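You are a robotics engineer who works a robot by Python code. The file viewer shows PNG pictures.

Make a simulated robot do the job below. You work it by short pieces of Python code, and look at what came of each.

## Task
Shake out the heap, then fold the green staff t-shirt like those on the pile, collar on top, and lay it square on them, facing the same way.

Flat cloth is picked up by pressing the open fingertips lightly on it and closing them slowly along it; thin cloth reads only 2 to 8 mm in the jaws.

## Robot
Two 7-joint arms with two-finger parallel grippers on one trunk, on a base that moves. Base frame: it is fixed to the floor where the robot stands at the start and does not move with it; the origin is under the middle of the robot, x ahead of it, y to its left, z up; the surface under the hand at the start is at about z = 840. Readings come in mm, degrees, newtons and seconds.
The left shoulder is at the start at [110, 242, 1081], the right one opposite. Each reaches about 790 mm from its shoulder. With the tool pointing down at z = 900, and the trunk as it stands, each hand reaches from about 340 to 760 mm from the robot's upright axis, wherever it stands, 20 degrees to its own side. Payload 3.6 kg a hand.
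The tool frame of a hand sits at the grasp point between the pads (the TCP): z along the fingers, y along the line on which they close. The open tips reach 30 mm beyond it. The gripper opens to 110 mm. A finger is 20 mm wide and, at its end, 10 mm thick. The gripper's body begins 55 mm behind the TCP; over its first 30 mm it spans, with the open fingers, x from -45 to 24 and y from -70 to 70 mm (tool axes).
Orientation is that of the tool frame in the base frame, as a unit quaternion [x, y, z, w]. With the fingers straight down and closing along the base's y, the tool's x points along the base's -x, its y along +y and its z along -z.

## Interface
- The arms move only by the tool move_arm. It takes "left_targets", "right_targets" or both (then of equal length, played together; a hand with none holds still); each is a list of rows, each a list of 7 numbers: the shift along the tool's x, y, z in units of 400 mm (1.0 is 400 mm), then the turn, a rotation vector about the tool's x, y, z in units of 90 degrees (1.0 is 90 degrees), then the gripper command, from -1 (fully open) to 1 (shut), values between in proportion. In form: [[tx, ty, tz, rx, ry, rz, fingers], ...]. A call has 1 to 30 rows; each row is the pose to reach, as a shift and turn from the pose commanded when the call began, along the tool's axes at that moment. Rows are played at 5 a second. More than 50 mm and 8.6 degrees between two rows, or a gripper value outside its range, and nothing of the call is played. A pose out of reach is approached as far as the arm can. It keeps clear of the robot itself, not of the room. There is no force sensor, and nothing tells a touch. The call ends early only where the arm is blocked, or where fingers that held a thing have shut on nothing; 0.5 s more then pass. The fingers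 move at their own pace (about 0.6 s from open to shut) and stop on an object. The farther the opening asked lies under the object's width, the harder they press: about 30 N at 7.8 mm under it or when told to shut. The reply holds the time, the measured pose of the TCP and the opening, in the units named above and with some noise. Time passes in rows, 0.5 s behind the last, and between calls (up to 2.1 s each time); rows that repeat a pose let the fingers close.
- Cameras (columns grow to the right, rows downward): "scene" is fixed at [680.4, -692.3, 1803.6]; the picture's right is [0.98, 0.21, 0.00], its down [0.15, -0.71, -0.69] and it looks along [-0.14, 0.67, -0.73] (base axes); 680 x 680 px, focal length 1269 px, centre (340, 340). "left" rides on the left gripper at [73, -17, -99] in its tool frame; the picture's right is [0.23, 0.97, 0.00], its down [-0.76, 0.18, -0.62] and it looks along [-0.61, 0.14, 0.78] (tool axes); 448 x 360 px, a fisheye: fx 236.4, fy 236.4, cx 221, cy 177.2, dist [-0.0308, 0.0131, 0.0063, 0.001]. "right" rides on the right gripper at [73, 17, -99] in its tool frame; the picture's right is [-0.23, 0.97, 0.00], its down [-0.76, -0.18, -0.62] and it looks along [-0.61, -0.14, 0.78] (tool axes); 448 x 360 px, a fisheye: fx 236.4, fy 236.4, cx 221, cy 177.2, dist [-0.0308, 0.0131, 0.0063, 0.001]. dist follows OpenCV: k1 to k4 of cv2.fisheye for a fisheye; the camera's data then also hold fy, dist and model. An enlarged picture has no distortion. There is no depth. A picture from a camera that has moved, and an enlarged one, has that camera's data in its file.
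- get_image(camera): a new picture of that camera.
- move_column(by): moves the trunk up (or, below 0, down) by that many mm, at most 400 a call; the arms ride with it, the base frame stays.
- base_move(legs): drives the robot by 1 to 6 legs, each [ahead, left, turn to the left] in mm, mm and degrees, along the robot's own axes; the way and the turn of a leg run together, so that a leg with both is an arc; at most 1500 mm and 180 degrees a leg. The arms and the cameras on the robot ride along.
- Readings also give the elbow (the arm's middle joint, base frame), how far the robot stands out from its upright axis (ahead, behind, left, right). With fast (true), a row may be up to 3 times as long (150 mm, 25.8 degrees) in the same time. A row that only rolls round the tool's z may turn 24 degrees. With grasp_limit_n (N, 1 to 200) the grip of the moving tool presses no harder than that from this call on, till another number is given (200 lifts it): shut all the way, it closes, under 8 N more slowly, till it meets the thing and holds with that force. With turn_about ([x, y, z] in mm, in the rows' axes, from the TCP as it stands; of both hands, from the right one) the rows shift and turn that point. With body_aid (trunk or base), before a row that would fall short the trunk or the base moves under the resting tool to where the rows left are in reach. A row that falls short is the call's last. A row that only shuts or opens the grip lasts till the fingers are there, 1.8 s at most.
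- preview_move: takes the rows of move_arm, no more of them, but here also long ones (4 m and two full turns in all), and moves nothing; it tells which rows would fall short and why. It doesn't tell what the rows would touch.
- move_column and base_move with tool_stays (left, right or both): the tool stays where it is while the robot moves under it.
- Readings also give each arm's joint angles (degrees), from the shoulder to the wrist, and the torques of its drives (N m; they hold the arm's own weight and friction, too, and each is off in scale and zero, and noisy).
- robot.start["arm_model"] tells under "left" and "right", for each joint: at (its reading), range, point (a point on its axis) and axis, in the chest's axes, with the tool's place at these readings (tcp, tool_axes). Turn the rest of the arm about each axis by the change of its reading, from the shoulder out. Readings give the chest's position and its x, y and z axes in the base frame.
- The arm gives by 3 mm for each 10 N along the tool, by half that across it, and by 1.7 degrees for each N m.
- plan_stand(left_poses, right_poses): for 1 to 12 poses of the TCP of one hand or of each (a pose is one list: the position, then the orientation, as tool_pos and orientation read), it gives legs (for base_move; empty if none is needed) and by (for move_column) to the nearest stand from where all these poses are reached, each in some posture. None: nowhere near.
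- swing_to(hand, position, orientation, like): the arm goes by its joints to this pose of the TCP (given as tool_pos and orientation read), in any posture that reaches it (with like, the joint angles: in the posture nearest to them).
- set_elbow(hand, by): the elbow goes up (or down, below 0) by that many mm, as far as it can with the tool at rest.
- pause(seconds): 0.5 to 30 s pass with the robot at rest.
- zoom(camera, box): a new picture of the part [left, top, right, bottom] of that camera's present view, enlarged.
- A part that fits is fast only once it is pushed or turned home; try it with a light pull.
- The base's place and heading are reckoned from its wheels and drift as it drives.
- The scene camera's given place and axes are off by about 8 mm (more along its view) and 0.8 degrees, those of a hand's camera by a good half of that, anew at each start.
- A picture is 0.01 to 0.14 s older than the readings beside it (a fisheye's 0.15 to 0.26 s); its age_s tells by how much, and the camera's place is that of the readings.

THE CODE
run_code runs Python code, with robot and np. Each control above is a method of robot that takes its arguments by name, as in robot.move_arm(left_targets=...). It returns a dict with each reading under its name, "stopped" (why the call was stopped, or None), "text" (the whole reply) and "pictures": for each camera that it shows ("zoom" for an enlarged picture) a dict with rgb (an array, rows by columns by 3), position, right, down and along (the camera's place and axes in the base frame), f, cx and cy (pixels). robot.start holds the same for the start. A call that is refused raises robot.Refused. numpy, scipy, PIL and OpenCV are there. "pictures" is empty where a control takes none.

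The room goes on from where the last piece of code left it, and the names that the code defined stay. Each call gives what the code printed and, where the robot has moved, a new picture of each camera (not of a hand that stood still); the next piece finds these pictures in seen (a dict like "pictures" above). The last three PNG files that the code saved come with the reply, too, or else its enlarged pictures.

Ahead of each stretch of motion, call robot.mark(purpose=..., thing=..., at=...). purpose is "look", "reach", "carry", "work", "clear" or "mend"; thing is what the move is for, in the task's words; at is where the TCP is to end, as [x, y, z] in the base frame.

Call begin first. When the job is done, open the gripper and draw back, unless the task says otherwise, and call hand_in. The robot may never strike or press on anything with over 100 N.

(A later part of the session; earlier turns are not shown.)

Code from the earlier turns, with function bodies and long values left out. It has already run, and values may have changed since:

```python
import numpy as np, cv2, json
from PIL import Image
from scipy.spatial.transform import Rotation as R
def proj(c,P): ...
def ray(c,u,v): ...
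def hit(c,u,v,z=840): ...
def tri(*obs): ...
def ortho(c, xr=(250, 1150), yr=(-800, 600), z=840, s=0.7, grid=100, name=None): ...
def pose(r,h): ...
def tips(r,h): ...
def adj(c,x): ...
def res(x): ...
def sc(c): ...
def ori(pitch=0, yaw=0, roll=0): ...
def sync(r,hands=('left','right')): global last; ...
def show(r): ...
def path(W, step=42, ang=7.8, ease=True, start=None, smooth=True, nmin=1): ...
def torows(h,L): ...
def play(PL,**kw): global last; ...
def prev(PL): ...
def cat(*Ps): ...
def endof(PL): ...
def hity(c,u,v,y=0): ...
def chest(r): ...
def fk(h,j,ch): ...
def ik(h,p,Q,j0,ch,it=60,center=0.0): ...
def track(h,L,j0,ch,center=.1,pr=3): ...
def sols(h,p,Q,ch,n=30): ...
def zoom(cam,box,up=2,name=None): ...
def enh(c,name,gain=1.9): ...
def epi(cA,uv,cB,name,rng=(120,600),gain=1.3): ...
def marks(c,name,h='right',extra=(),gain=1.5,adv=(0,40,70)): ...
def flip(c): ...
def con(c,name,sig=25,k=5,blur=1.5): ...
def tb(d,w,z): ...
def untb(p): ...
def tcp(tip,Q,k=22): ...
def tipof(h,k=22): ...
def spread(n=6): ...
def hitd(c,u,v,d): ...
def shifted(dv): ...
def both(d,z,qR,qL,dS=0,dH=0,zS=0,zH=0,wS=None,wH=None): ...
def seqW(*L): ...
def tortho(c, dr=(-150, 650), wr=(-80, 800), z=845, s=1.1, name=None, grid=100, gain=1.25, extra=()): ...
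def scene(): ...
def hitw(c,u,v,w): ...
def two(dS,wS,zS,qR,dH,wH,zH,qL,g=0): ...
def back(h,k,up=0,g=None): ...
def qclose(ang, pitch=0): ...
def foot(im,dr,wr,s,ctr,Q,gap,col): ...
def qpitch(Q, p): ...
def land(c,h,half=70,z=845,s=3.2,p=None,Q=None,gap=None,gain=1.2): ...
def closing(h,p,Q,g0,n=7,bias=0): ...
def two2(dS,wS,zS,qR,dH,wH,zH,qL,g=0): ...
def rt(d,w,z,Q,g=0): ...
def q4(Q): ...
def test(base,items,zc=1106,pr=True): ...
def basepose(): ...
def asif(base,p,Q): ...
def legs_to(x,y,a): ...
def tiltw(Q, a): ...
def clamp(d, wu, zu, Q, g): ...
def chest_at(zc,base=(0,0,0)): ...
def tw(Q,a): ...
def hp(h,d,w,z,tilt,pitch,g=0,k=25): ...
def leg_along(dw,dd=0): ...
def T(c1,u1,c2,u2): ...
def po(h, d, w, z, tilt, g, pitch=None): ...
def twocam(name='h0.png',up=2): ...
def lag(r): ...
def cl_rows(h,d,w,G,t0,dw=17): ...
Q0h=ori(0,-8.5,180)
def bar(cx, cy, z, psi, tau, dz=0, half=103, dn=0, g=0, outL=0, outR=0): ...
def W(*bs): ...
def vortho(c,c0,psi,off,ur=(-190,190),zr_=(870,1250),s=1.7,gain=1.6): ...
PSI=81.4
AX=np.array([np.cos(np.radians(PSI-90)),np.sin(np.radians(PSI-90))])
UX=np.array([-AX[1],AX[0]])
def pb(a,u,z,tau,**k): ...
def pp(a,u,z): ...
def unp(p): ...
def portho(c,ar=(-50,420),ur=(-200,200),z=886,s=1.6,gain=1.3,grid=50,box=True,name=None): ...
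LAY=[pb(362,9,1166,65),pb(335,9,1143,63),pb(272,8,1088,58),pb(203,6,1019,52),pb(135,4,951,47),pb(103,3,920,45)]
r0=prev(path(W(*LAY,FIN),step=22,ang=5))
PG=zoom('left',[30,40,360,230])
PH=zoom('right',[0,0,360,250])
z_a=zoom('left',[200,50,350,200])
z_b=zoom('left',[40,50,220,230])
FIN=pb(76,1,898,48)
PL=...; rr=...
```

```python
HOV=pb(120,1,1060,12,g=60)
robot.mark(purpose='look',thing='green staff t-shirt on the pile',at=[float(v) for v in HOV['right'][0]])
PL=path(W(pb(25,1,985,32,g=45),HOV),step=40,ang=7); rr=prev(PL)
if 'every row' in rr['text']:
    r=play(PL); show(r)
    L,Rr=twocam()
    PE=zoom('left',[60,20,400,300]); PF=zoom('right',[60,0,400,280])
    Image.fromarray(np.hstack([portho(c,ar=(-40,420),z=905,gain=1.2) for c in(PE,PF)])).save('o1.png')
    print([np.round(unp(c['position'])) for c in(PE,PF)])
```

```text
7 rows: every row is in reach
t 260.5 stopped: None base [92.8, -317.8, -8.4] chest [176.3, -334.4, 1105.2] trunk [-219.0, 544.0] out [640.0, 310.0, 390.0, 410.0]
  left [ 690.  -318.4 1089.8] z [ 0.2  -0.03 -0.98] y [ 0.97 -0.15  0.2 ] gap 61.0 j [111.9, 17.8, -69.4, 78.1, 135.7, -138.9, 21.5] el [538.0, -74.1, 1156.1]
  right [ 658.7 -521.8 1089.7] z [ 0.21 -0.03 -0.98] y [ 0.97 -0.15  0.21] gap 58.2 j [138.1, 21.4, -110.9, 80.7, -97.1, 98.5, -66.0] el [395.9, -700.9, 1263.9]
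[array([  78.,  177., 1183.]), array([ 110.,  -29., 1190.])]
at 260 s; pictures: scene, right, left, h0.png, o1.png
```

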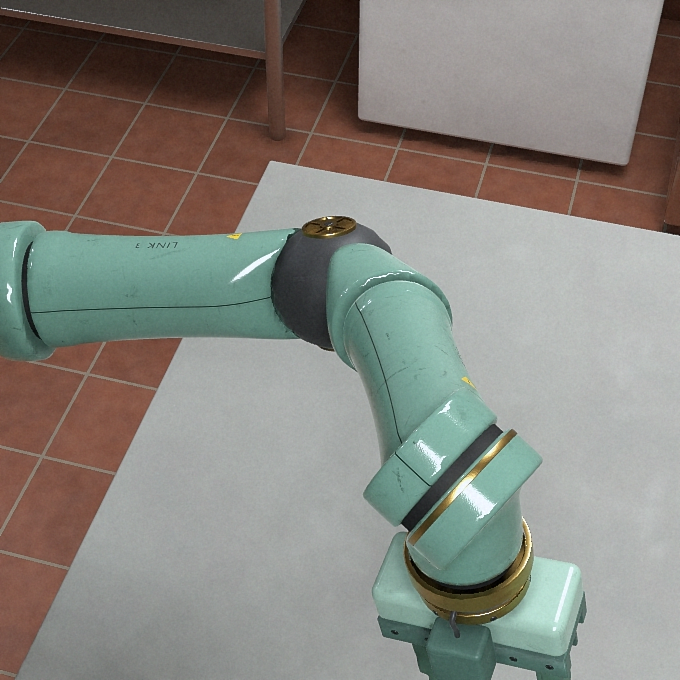

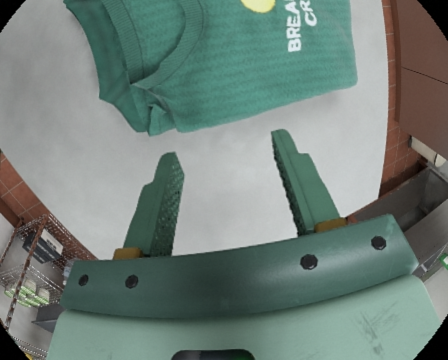

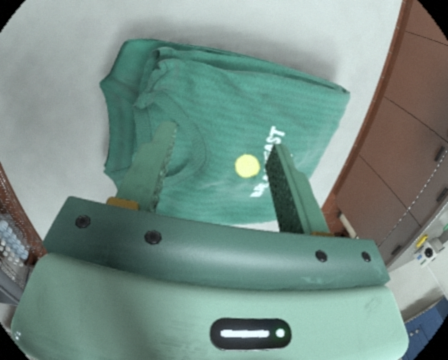

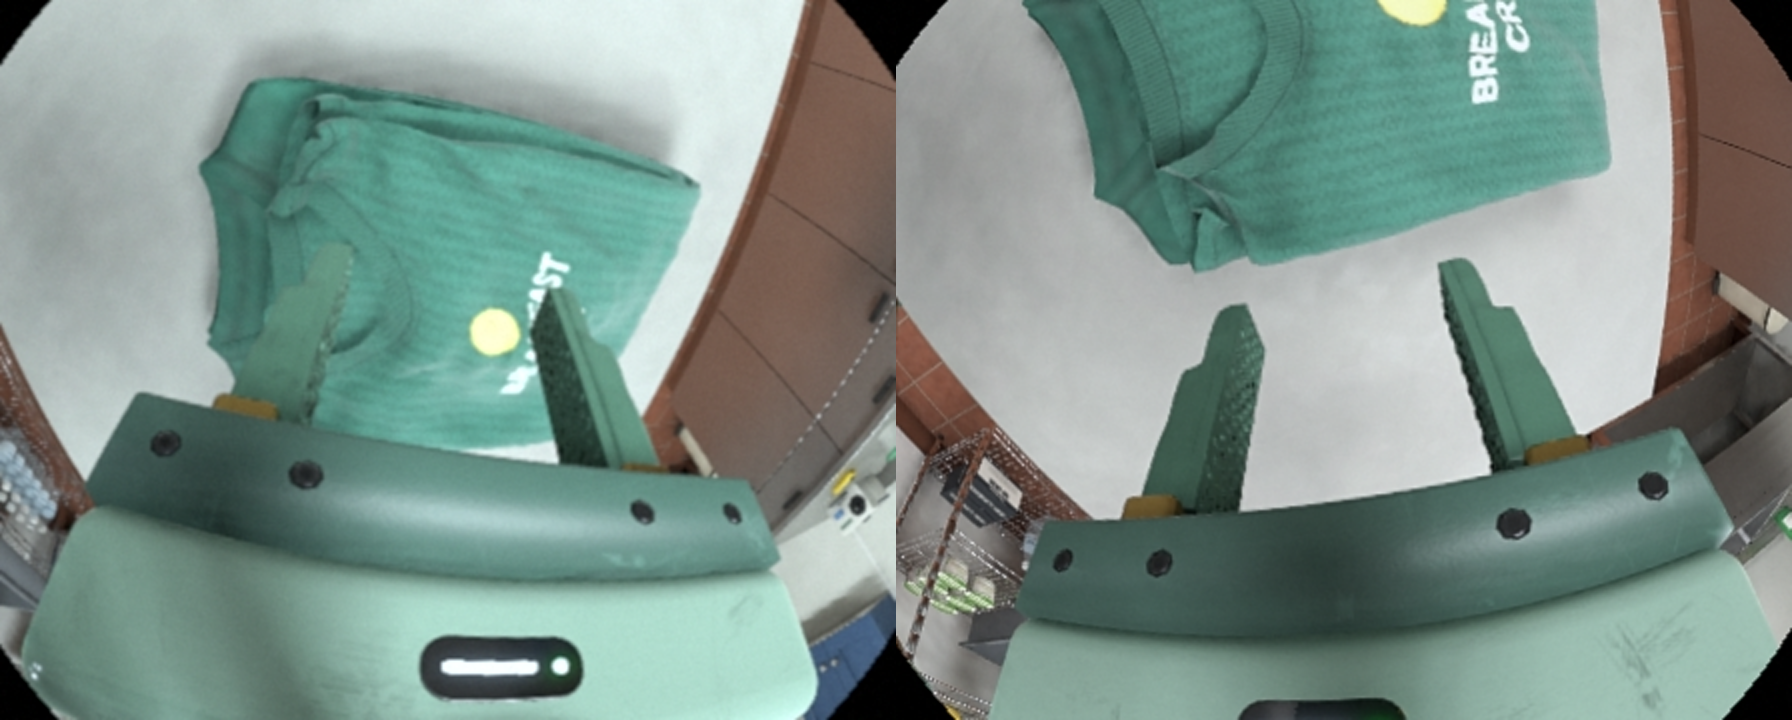

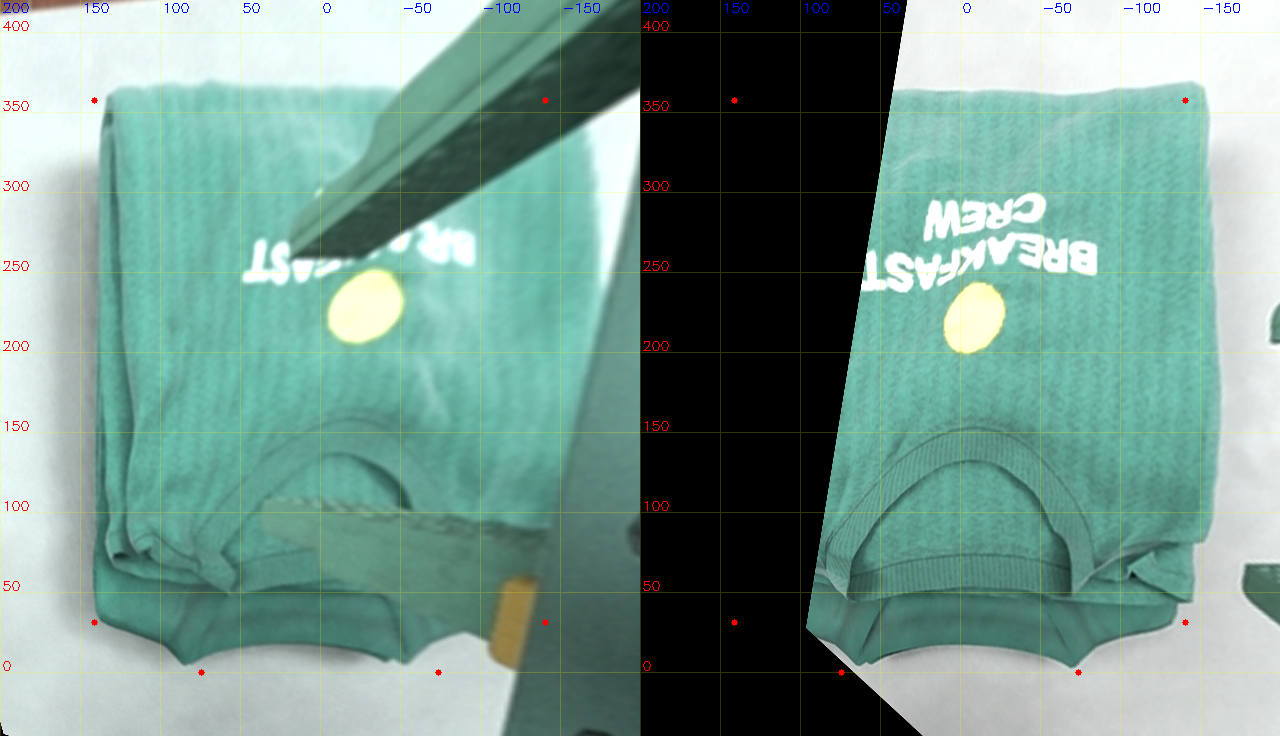

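```python
HA=zoom('left',[100,25,200,125]); HB=zoom('right',[90,50,200,160]); HC=zoom('left',[280,50,370,140]); HD=zoom('right',[300,20,390,110])
HAw,HBw=PE,PF
def r90(c,g=1.3,k=1): return np.rot90(np.clip(c['rgb']*g,0,255).astype(np.uint8),k)
Image.fromarray(np.hstack([r90(HA),r90(HB)])).save('z1.png')
Image.fromarray(np.hstack([r90(HC),r90(HD)])).save('z2.png')
Image.fromarray(np.hstack([portho(HA,ar=(0,140),ur=(30,170),z=905,s=4.5,grid=20),portho(HB,ar=(0,140),ur=(-180,-40),z=905,s=4.5,grid=20)])).save('o1.png')
```

```text
at 260 s; pictures: z1.png, z2.png, o1.png
```

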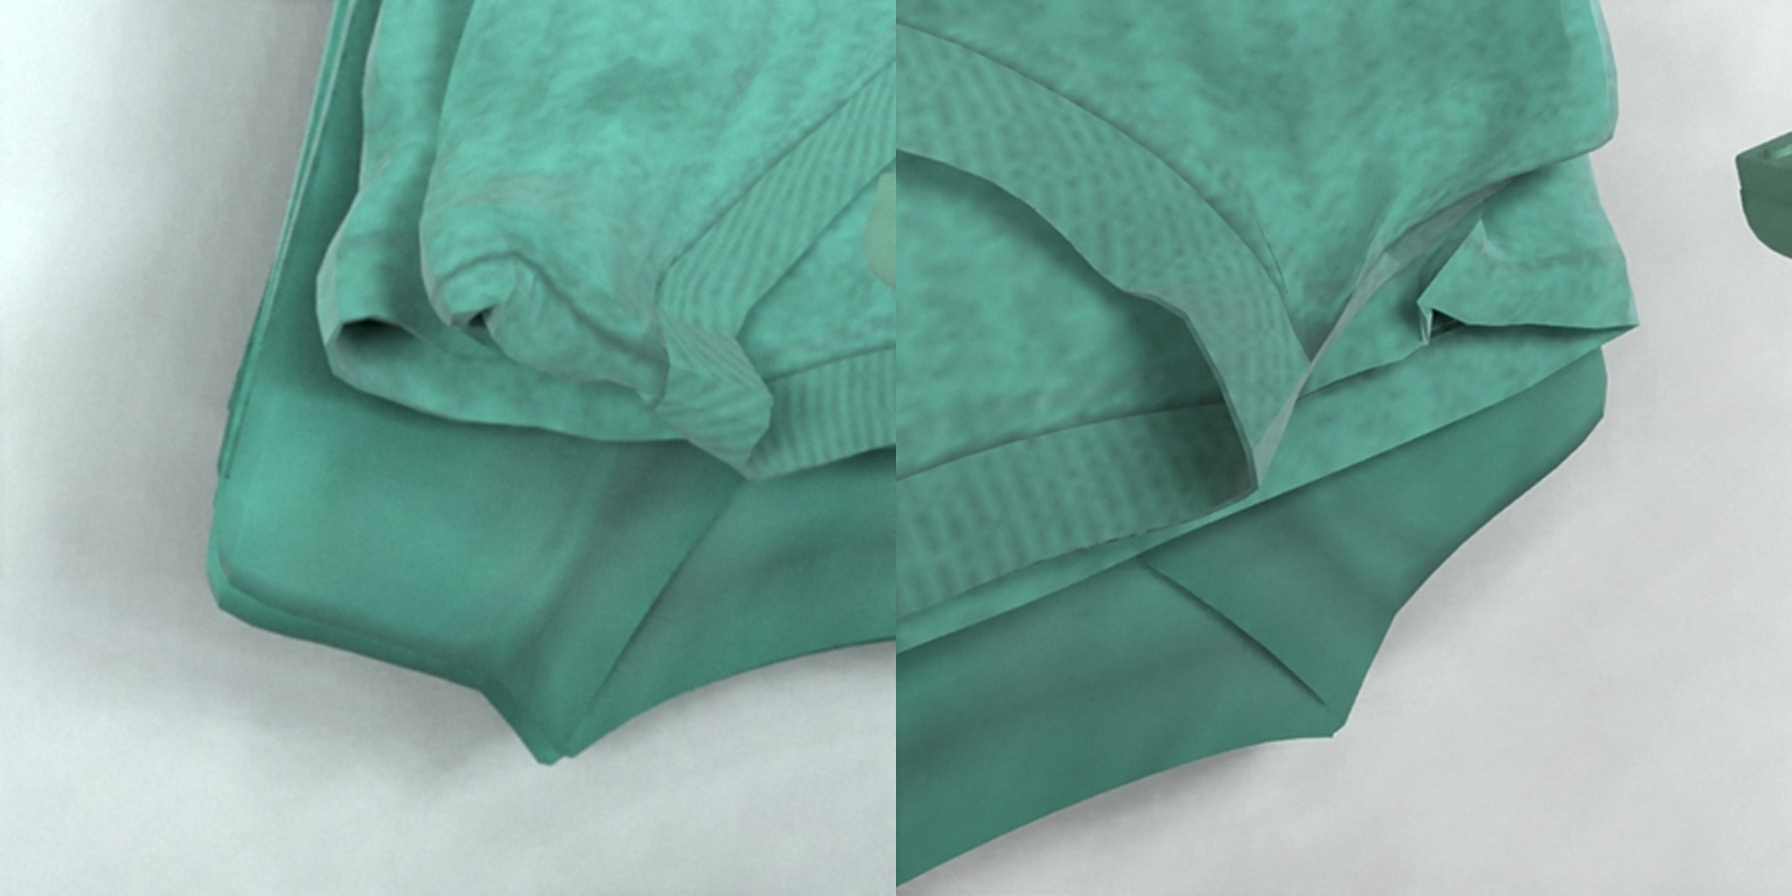

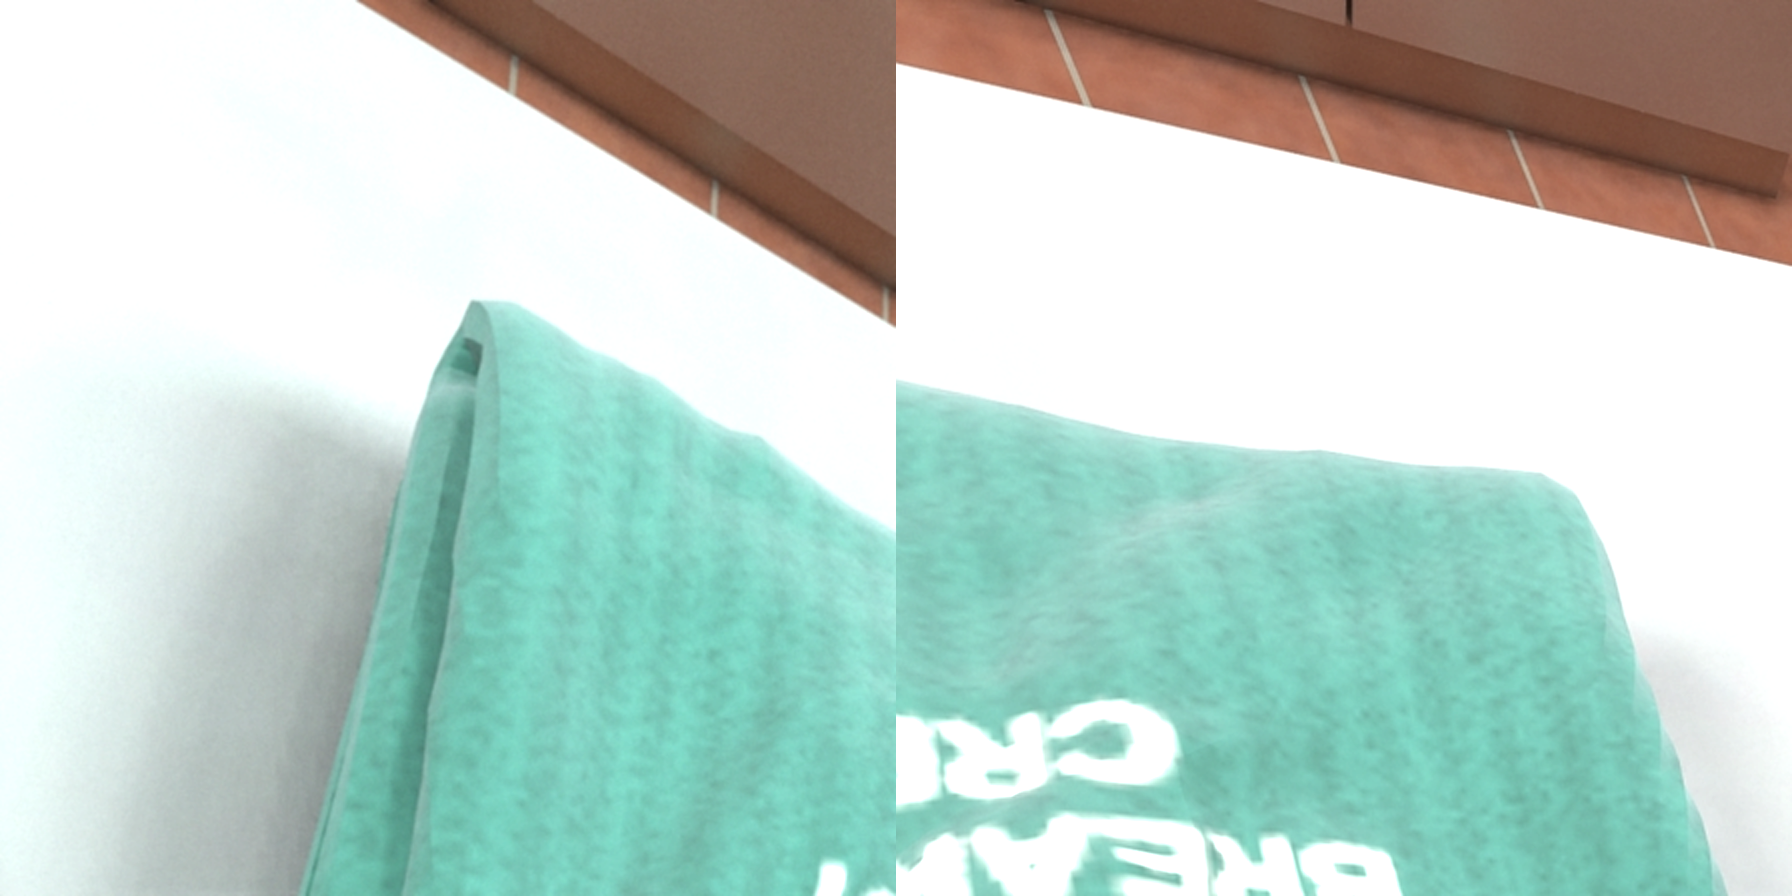

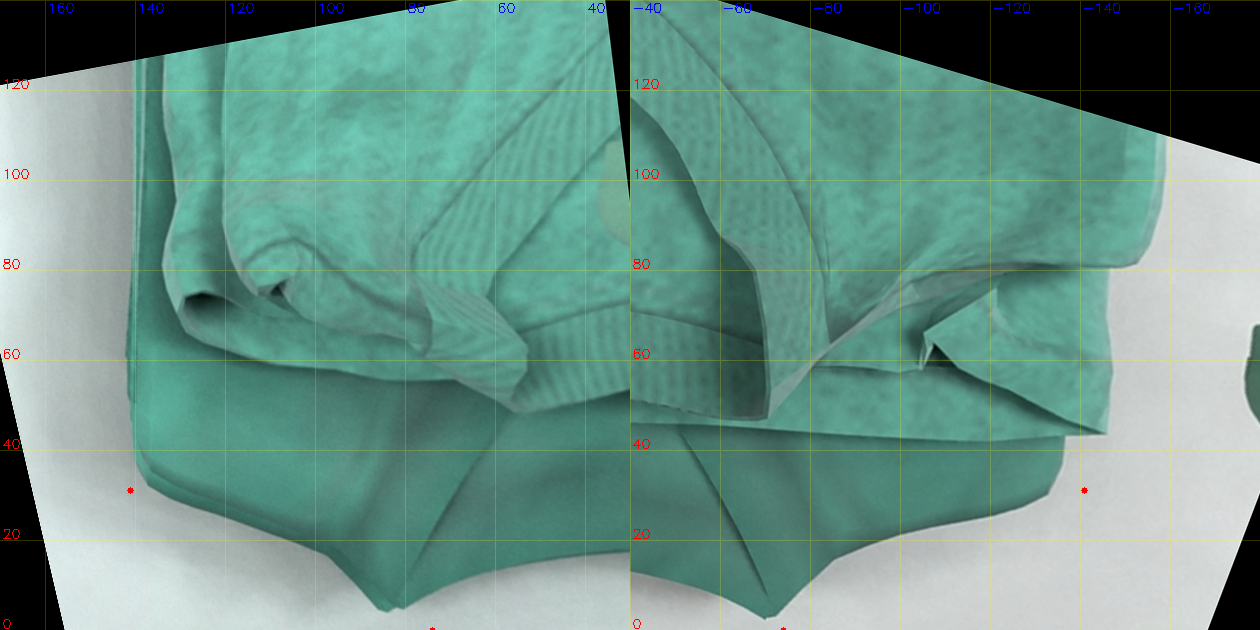

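```python
def lp(h,a,u,z,tau,g,yaw=0):
    # pose from the near/lower finger's pad tip edge
    uu=np.array([*UX,0.]); Q=R.from_euler('z',yaw,degrees=True)*R.from_rotvec(-uu*np.radians(tau))*R.from_euler('z',PSI+8.5,degrees=True)*Q0h
    y=Q.apply([0,1,0]); y=y if y[:2]@AX>0 else -y
    return (pp(a,u,z)+y*g/2-Q.apply([0,0,30]),Q,g)
PRE={'left':lp('left',35,101,912,52,42),'right':lp('right',42,-109,912,52,42)}
robot.mark(purpose='reach',thing='shoulders of the green staff t-shirt',at=[float(v) for v in PRE['right'][0]])
PL=path({'left':[lp('left',35,102,975,36,50),PRE['left']],'right':[lp('right',38,-106,975,36,50),PRE['right']]},step=40,ang=7); rr=prev(PL)
if 'every row' in rr['text']:
    r=play(PL); show(r)
    LA=zoom('left',[150,50,330,230]); LB=zoom('right',[150,20,330,200])
    Image.fromarray(np.hstack([r90(LA),r90(LB)])).save('z1.png')
    print([np.round(unp(c['position'])) for c in(LA,LB)])
```

```text
7 rows: every row is in reach
t 262.4 stopped: None base [92.8, -317.8, -8.4] chest [175.7, -334.8, 1106.1] trunk [-219.0, 544.0] out [550.0, 310.0, 440.0, 410.0]
  left [ 600.3 -308.3  947.5] z [ 0.78 -0.12 -0.62] y [ 0.61 -0.09  0.79] gap 43.4 j [86.4, 30.3, -81.9, 133.3, 73.9, -131.7, 47.4] el [520.0, -7.1, 1023.1]
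  right [ 575.9 -517.2  946.9] z [ 0.78 -0.12 -0.62] y [ 0.61 -0.09  0.79] gap 43.1 j [137.9, 22.0, -133.8, 135.2, -164.0, 84.3, 14.5] el [397.0, -709.8, 1254.0]
[array([-64., 173., 995.]), array([ -37.,  -35., 1021.])]
at 262 s; pictures: scene, right, left, z1.png
```

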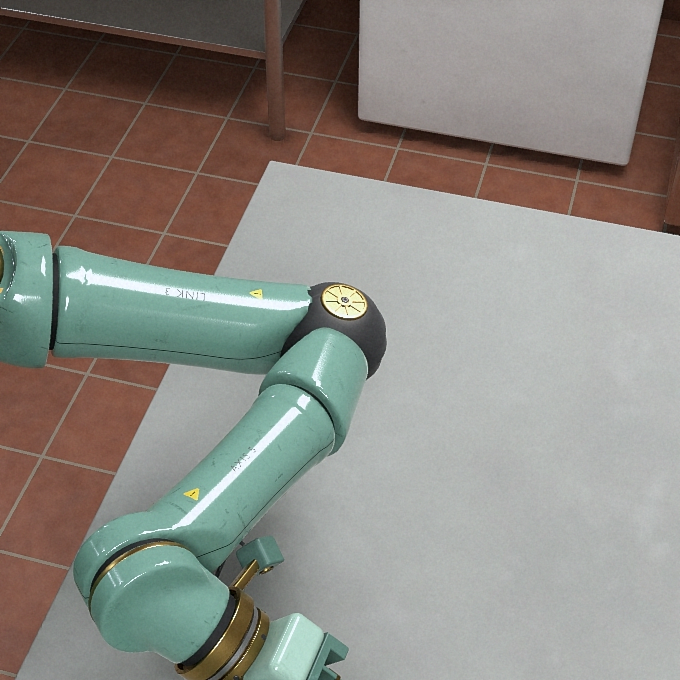

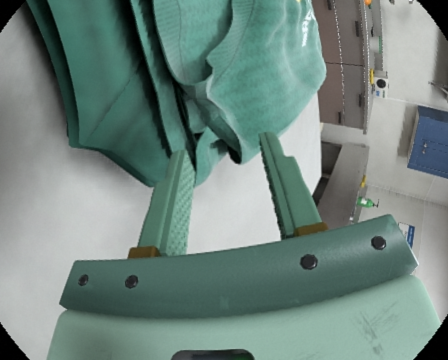

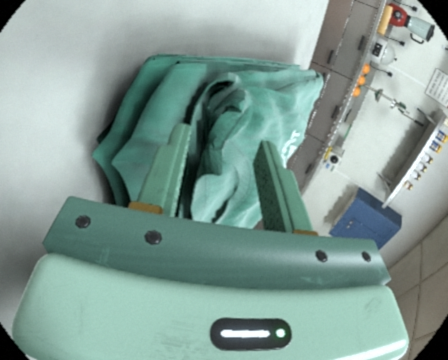

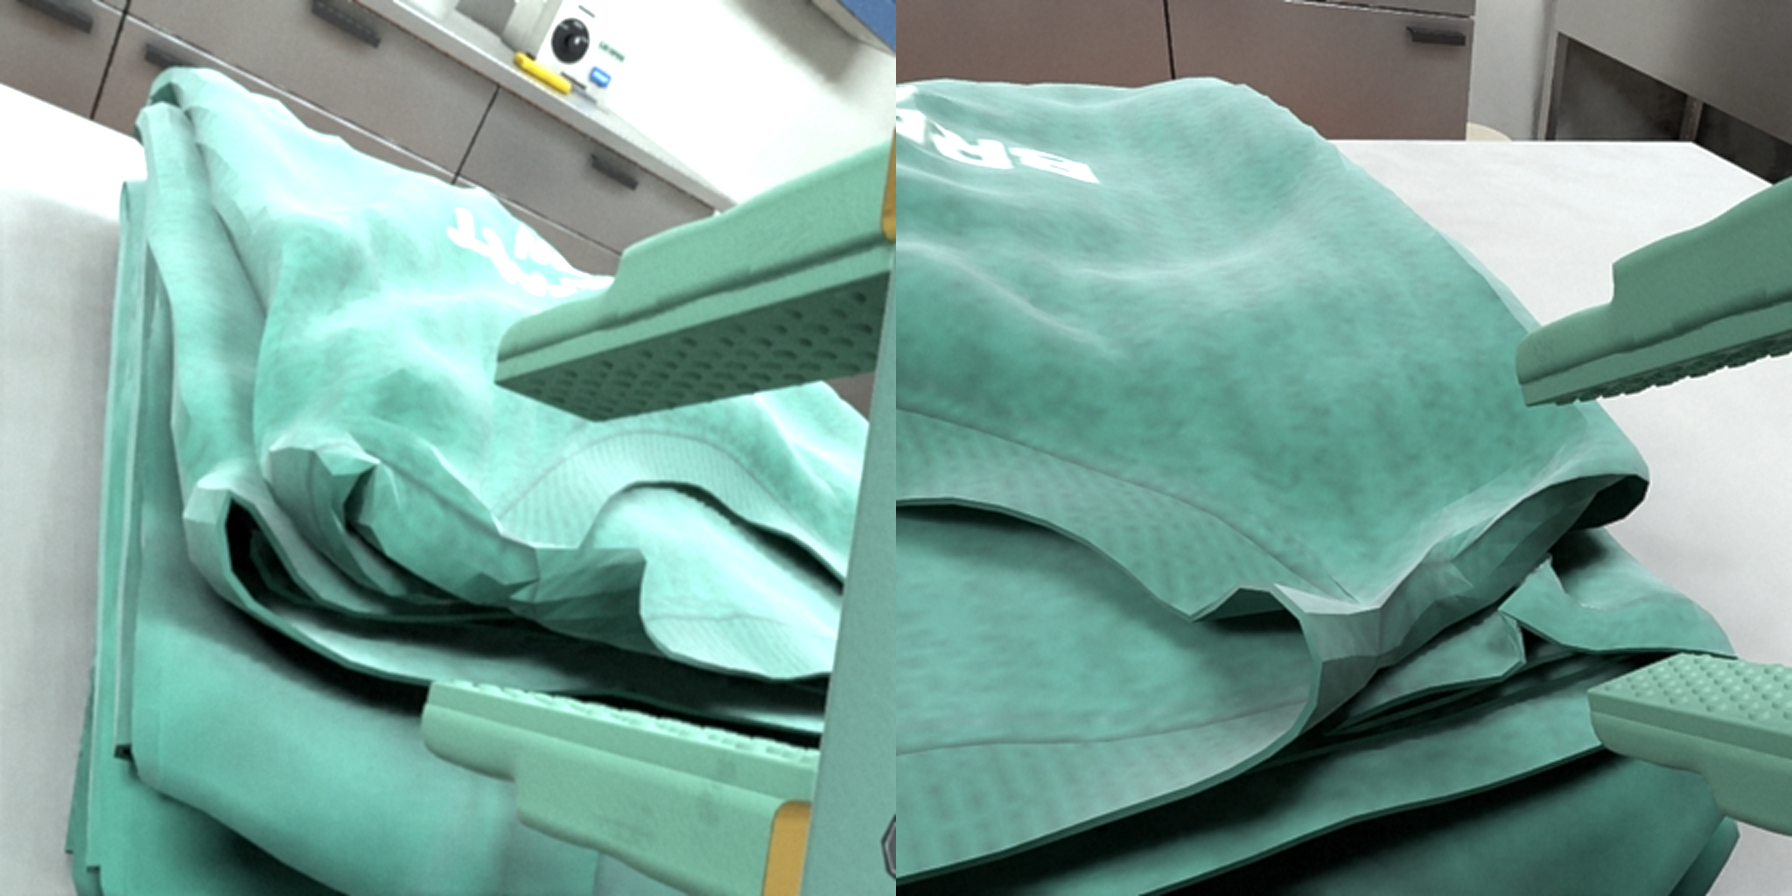

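```python
def ur(c,X,Y): return (c,c['rgb'].shape[1]-1-Y,X)
for nm,A,a,B,b in [('R sh corner',HB,(716,135),LB,(751,478)),('R seam junction',HB,(414,360),LB,(449,597)),('R flap tip',HB,(524,302),LB,(607,612)),('R flap top',HB,(589,228),LB,(654,562)),('R hem corner',HB,(742,325),LB,(839,655)),('R sh mid',HB,(479,248),LB,(534,548)),('R 2nd hem',HB,(530,342),LB,(628,665)),('R neck tip',HB,(360,488),LB,(420,680)),
                   ('L notch',HA,(492,312),LA,(378,463)),('L hem loop',HA,(335,320),LA,(228,492)),('L junction',HA,(655,405),LA,(530,585)),('L neck tip',HA,(770,400),LA,(643,552)),('L back neck',HA,(752,477),LA,(655,645)),('L corner',HA,(455,322),LA,(272,450)),('L pile sh',HA,(222,565),LA,(138,775))]:
    p,e=tri(ur(A,*a),ur(B,*b)); print(nm,np.round(unp(p)),np.round(e[0],1))
def mk(c,pts,g=1.3):
    im=np.ascontiguousarray(r90(c,g)); Wd=c['rgb'].shape[1]
    for a,u,z,col in pts:
        q=proj(c,pp(a,u,z)); cv2.circle(im,(int(q[1]),int(Wd-1-q[0])),4,col,-1)
    return im
cols={890:(255,0,0),900:(255,160,0),910:(255,255,0),920:(0,0,255)}
Image.fromarray(np.hstack([mk(LA,[(a,101,z,cols[z]) for a in(57,70) for z in cols]),mk(LB,[(a,-118,z,cols[z]) for a in(42,80) for z in cols])])).save('z1.png')
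```

```text
R sh corner [  83. -149.  916.] 0.8
R seam junction [ 67. -80. 920.] 1.7
R flap tip [  66. -106.  907.] 0.8
R flap top [  74. -121.  907.] 0.5
R hem corner [  42. -147.  900.] 0.2
R sh mid [ 79. -99. 914.] 0.0
R 2nd hem [  57. -107.  901.] 0.7
R neck tip [ 51. -68. 921.] 0.0
L notch [ 77. 111. 922.] 0.5
L hem loop [ 75. 132. 911.] 0.7
L junction [ 63.  81. 915.] 1.5
L neck tip [ 64.  63. 927.] 0.3
L back neck [ 50.  60. 917.] 0.3
L corner [ 76. 122. 920.] 6.4
L pile sh [ 36. 137. 888.] 1.6
at 262 s; pictures: z1.png
```

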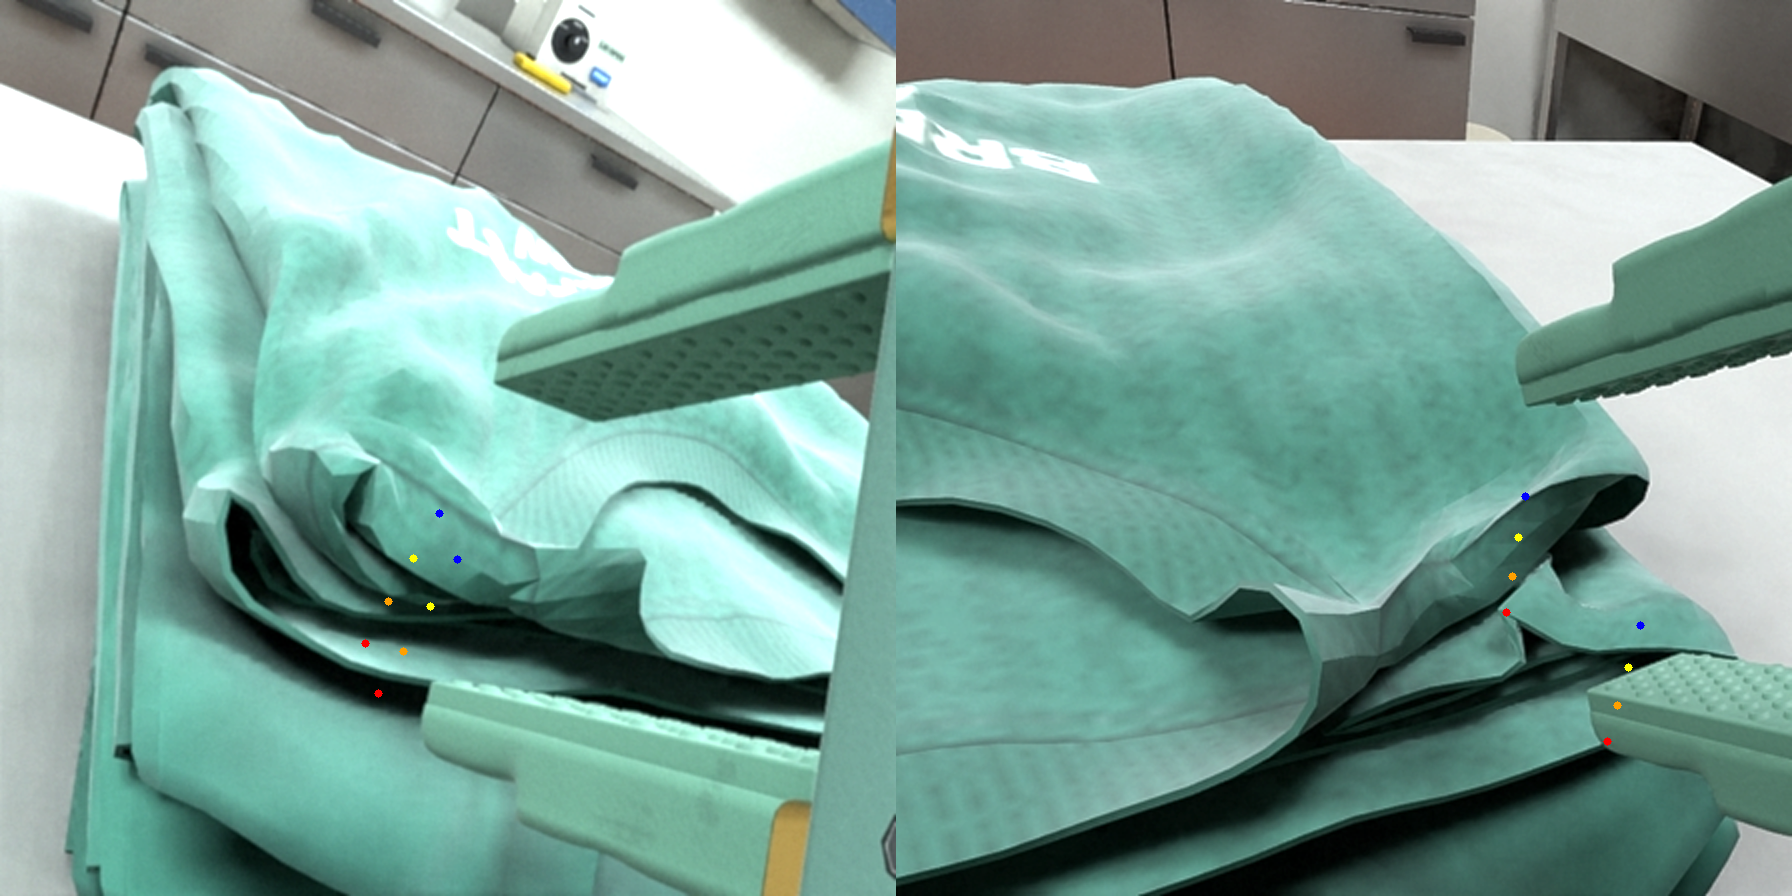

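```python
INS={'left':lp('left',97,101,905,52,42),'right':lp('right',104,-108,908,52,42)}
robot.mark(purpose='reach',thing='shoulders of the green staff t-shirt',at=[float(v) for v in INS['right'][0]])
PL={'left':[lp('left',a,101,z,52,42) for a,z in((48,914),(60,912),(68,908),(76,905.5),(86,905),(97,905))],
    'right':[lp('right',a,-108,z,52,42) for a,z in((52,920),(66,918),(75,911),(83,908),(93,908),(104,908))]}
rr=prev(PL)
if 'every row' in rr['text']:
    r=play(PL); show(r); print(lag(r))
    LA=zoom('left',[150,50,330,230]); LB=zoom('right',[150,50,330,230])
    Image.fromarray(np.hstack([r90(LA,1.15),r90(LB)])).save('z1.png')
```

```text
6 rows: every row is in reach
t 264.7 stopped: None base [92.8, -317.8, -8.4] chest [175.8, -334.4, 1105.8] trunk [-219.0, 544.0] out [610.0, 310.0, 440.0, 420.0]
  left [ 661.6 -317.2  940.7] z [ 0.78 -0.12 -0.62] y [ 0.61 -0.09  0.79] gap 43.4 j [86.0, 30.3, -80.1, 120.9, 63.8, -115.2, 30.7] el [520.1, -7.9, 1022.0]
  right [ 638.1 -524.9  942.2] z [ 0.78 -0.12 -0.62] y [ 0.61 -0.09  0.79] gap 43.4 j [134.1, 22.8, -133.3, 122.2, -160.2, 74.6, 9.1] el [405.0, -716.0, 1236.0]
{'left': [-0.8, -0.2, 0.7, 43.4], 'right': [0.0, -0.2, -0.8, 43.4]}
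at 265 s; pictures: scene, right, left, z1.png
```

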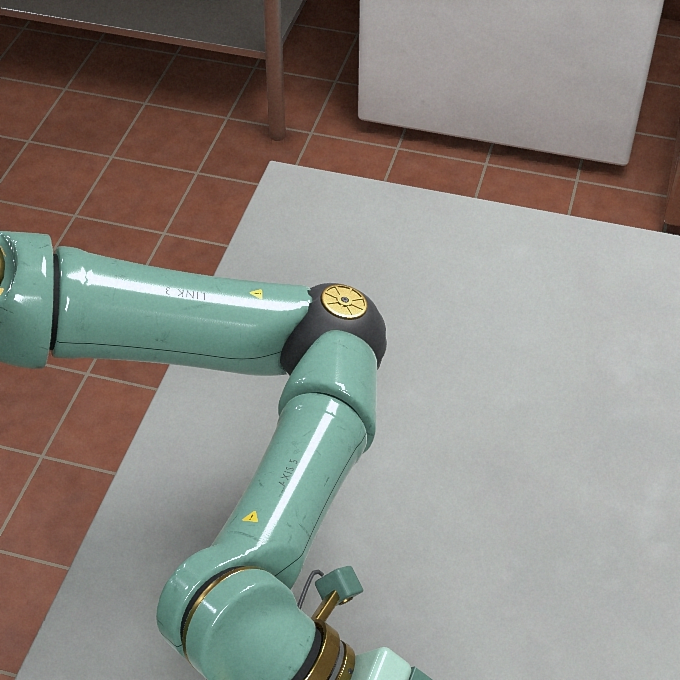

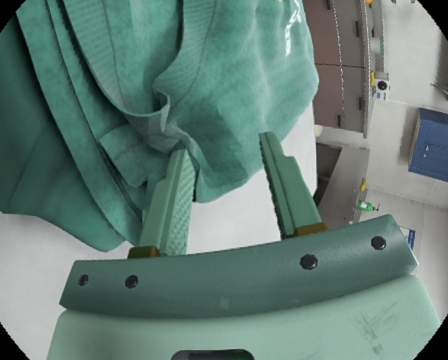

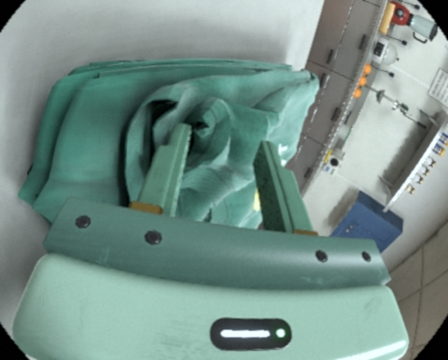

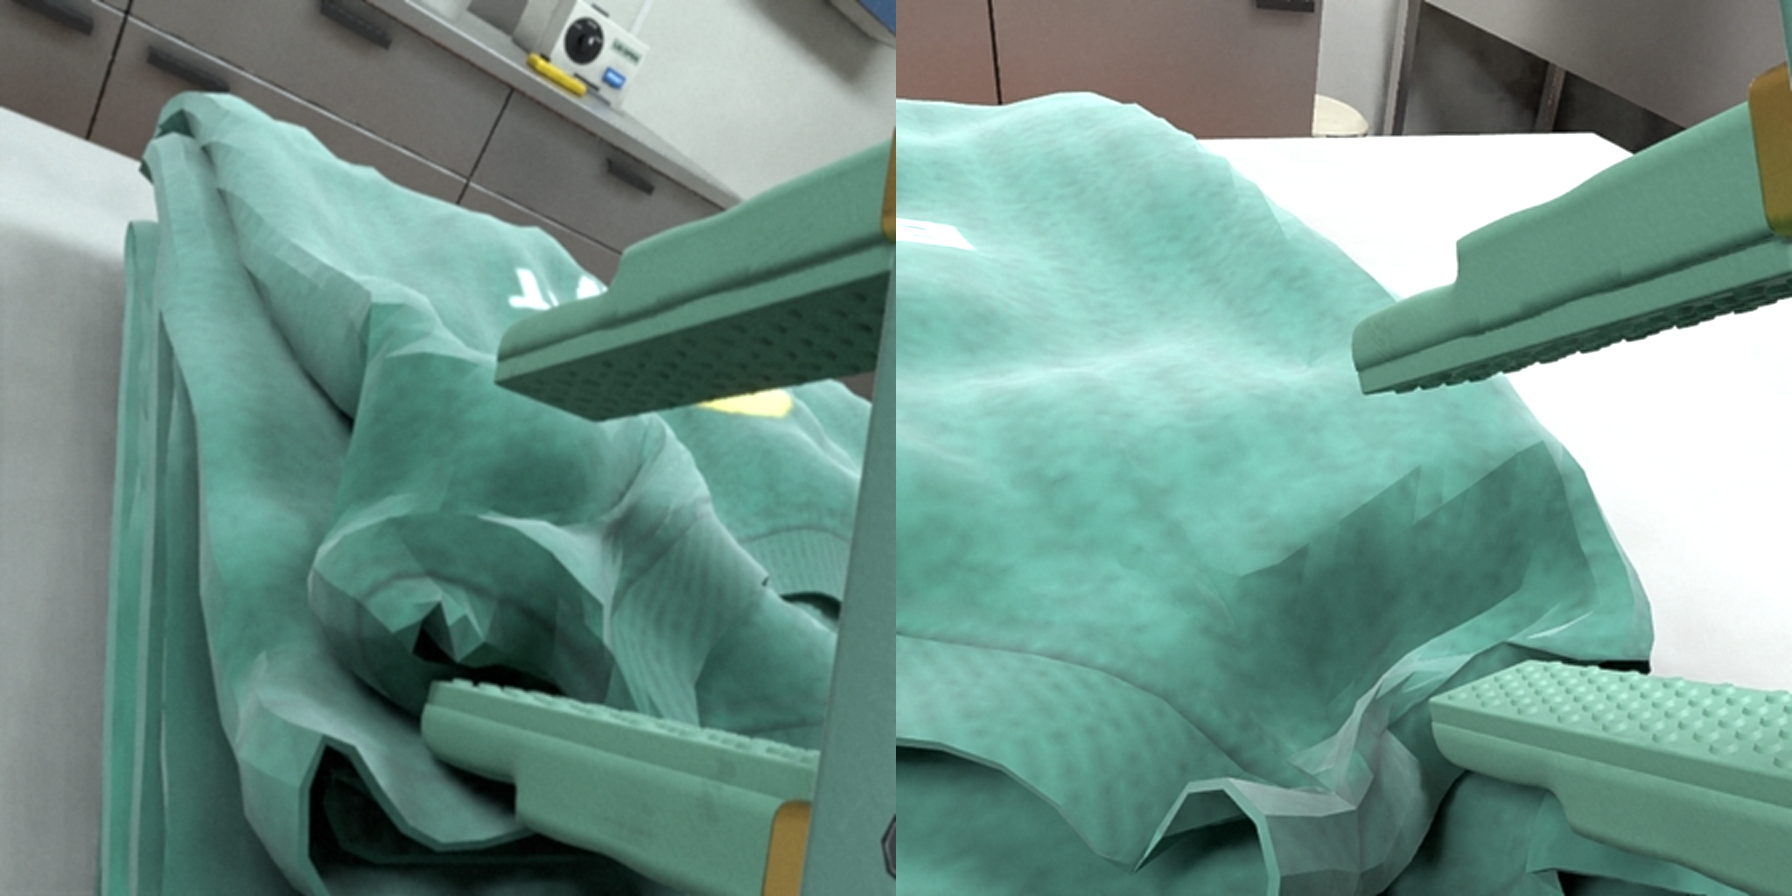

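```python
robot.mark(purpose='reach',thing='shoulders of the green staff t-shirt',at=[float(v) for v in lp('right',100,-108,904,24,6)[0]])
PL=path({'left':[lp('left',95,101,901,13,40)],'right':[lp('right',102,-108,903,11,38)]},step=25,ang=8); rr=prev(PL)
if 'every row' in rr['text']:
    r=play(PL); show(r); print(lag(r))
    LA=zoom('left',[150,50,330,230]); LB=zoom('right',[150,50,330,230])
    Image.fromarray(np.hstack([r90(LA,1.15),r90(LB)])).save('z1.png')
```

```text
7 rows: every row is in reach
t 266.9 stopped: None base [92.8, -317.8, -8.4] chest [175.6, -334.3, 1106.1] trunk [-219.0, 544.0] out [640.0, 310.0, 410.0, 410.0]
  left [ 683.  -320.6  935.3] z [ 0.22 -0.04 -0.97] y [ 0.96 -0.15  0.23] gap 40.6 j [94.8, 22.7, -74.8, 90.7, 110.3, -118.5, 14.0] el [537.2, -49.0, 1066.1]
  right [ 658.8 -528.   935. ] z [ 0.19 -0.02 -0.98] y [ 0.97 -0.15  0.19] gap 37.2 j [129.4, 20.7, -124.8, 89.4, -93.5, 72.7, -50.0] el [419.1, -704.0, 1218.9]
{'left': [-0.6, -0.4, 0.6, 40.6], 'right': [-0.7, -0.0, -1.1, 37.2]}
at 267 s; pictures: scene, right, left, z1.png
```

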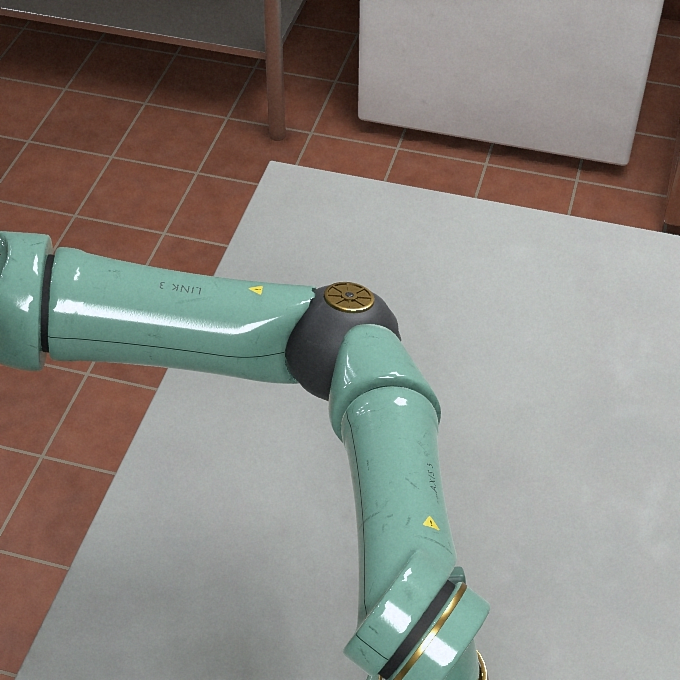

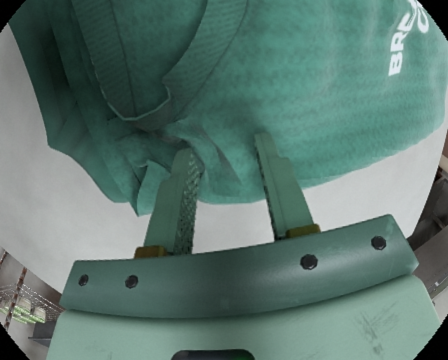

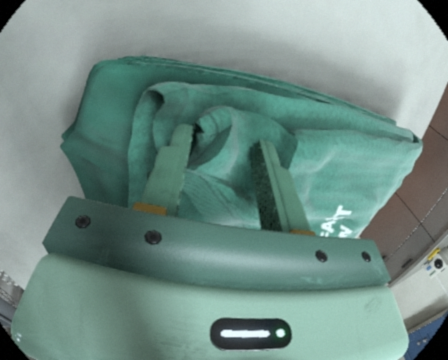

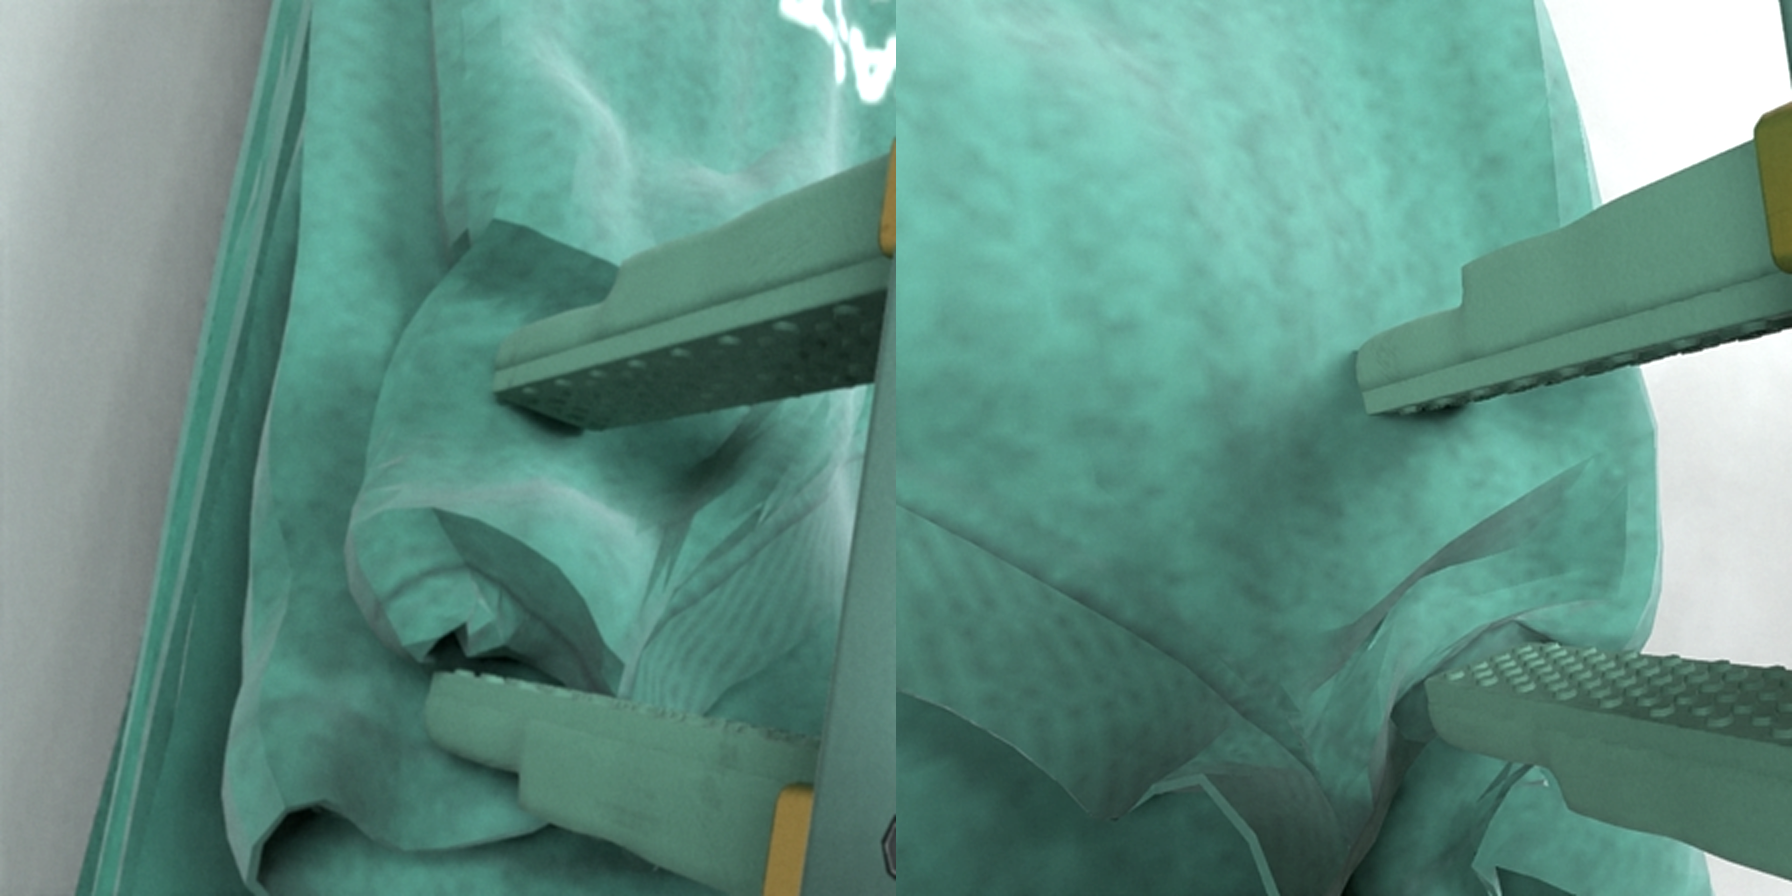

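```python
def shut(h,a,u,z,seq):
    out=[lp(h,a,u,z,t,g) for t,g in seq]; p,Q,_=lp(h,a,u,z+1,seq[-1][0]+2,6); return out+[(p,Q,0),(p,Q,0)]
PL={'left':shut('left',95,101,901,((13,33),(15,26),(19,19),(23,12))),'right':shut('right',102,-108,903,((10,31),(12,24),(16,18),(21,12)))}
rr=prev(PL)
if 'every row' in rr['text']:
    r=play(PL); print(lag(r))
    def held(h,a,u,z,tau): p,Q,_=lp(h,a,u,z,tau,5); return (p,Q,0)
    robot.mark(purpose='work',thing='upper half of the green staff t-shirt (draw it square)',at=[float(v) for v in held('right',52,-101,912,45)[0]])
    PL=path({'left':[held('left',82,104,918,33)],'right':[held('right',88,-106,920,33)]},step=12,ang=5); rr=prev(PL)
    if 'every row' in rr['text']:
        r=play(PL); show(r); print(lag(r))
        LA=zoom('left',[130,40,340,250]); LB=zoom('right',[130,30,340,240])
        Image.fromarray(np.hstack([r90(LA,1.15),r90(LB)])).save('z1.png')
```

```text
6 rows: every row is in reach
{'left': [-0.8, -0.2, -0.1, 4.8], 'right': [-0.6, 0.5, -0.6, 3.9]}
2 rows: every row is in reach
t 269.4 stopped: None base [92.8, -317.8, -8.4] chest [175.8, -334.4, 1106.4] trunk [-219.0, 544.0] out [580.0, 310.0, 440.0, 420.0]
  left [ 644.2 -311.9  944.3] z [ 0.54 -0.08 -0.84] y [ 0.83 -0.12  0.54] gap 4.5 j [93.1, 29.8, -78.1, 115.7, 91.4, -117.2, 29.6] el [527.9, -11.1, 1057.8]
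  right [ 618.9 -519.4  946.3] z [ 0.54 -0.08 -0.84] y [ 0.83 -0.12  0.55] gap 3.4 j [138.3, 24.1, -130.2, 116.9, -125.8, 63.6, -9.0] el [390.9, -718.9, 1255.0]
{'left': [-0.3, -0.6, -0.2, 4.5], 'right': [-0.2, 0.4, -0.2, 3.4]}
at 269 s; pictures: scene, right, left, z1.png
```

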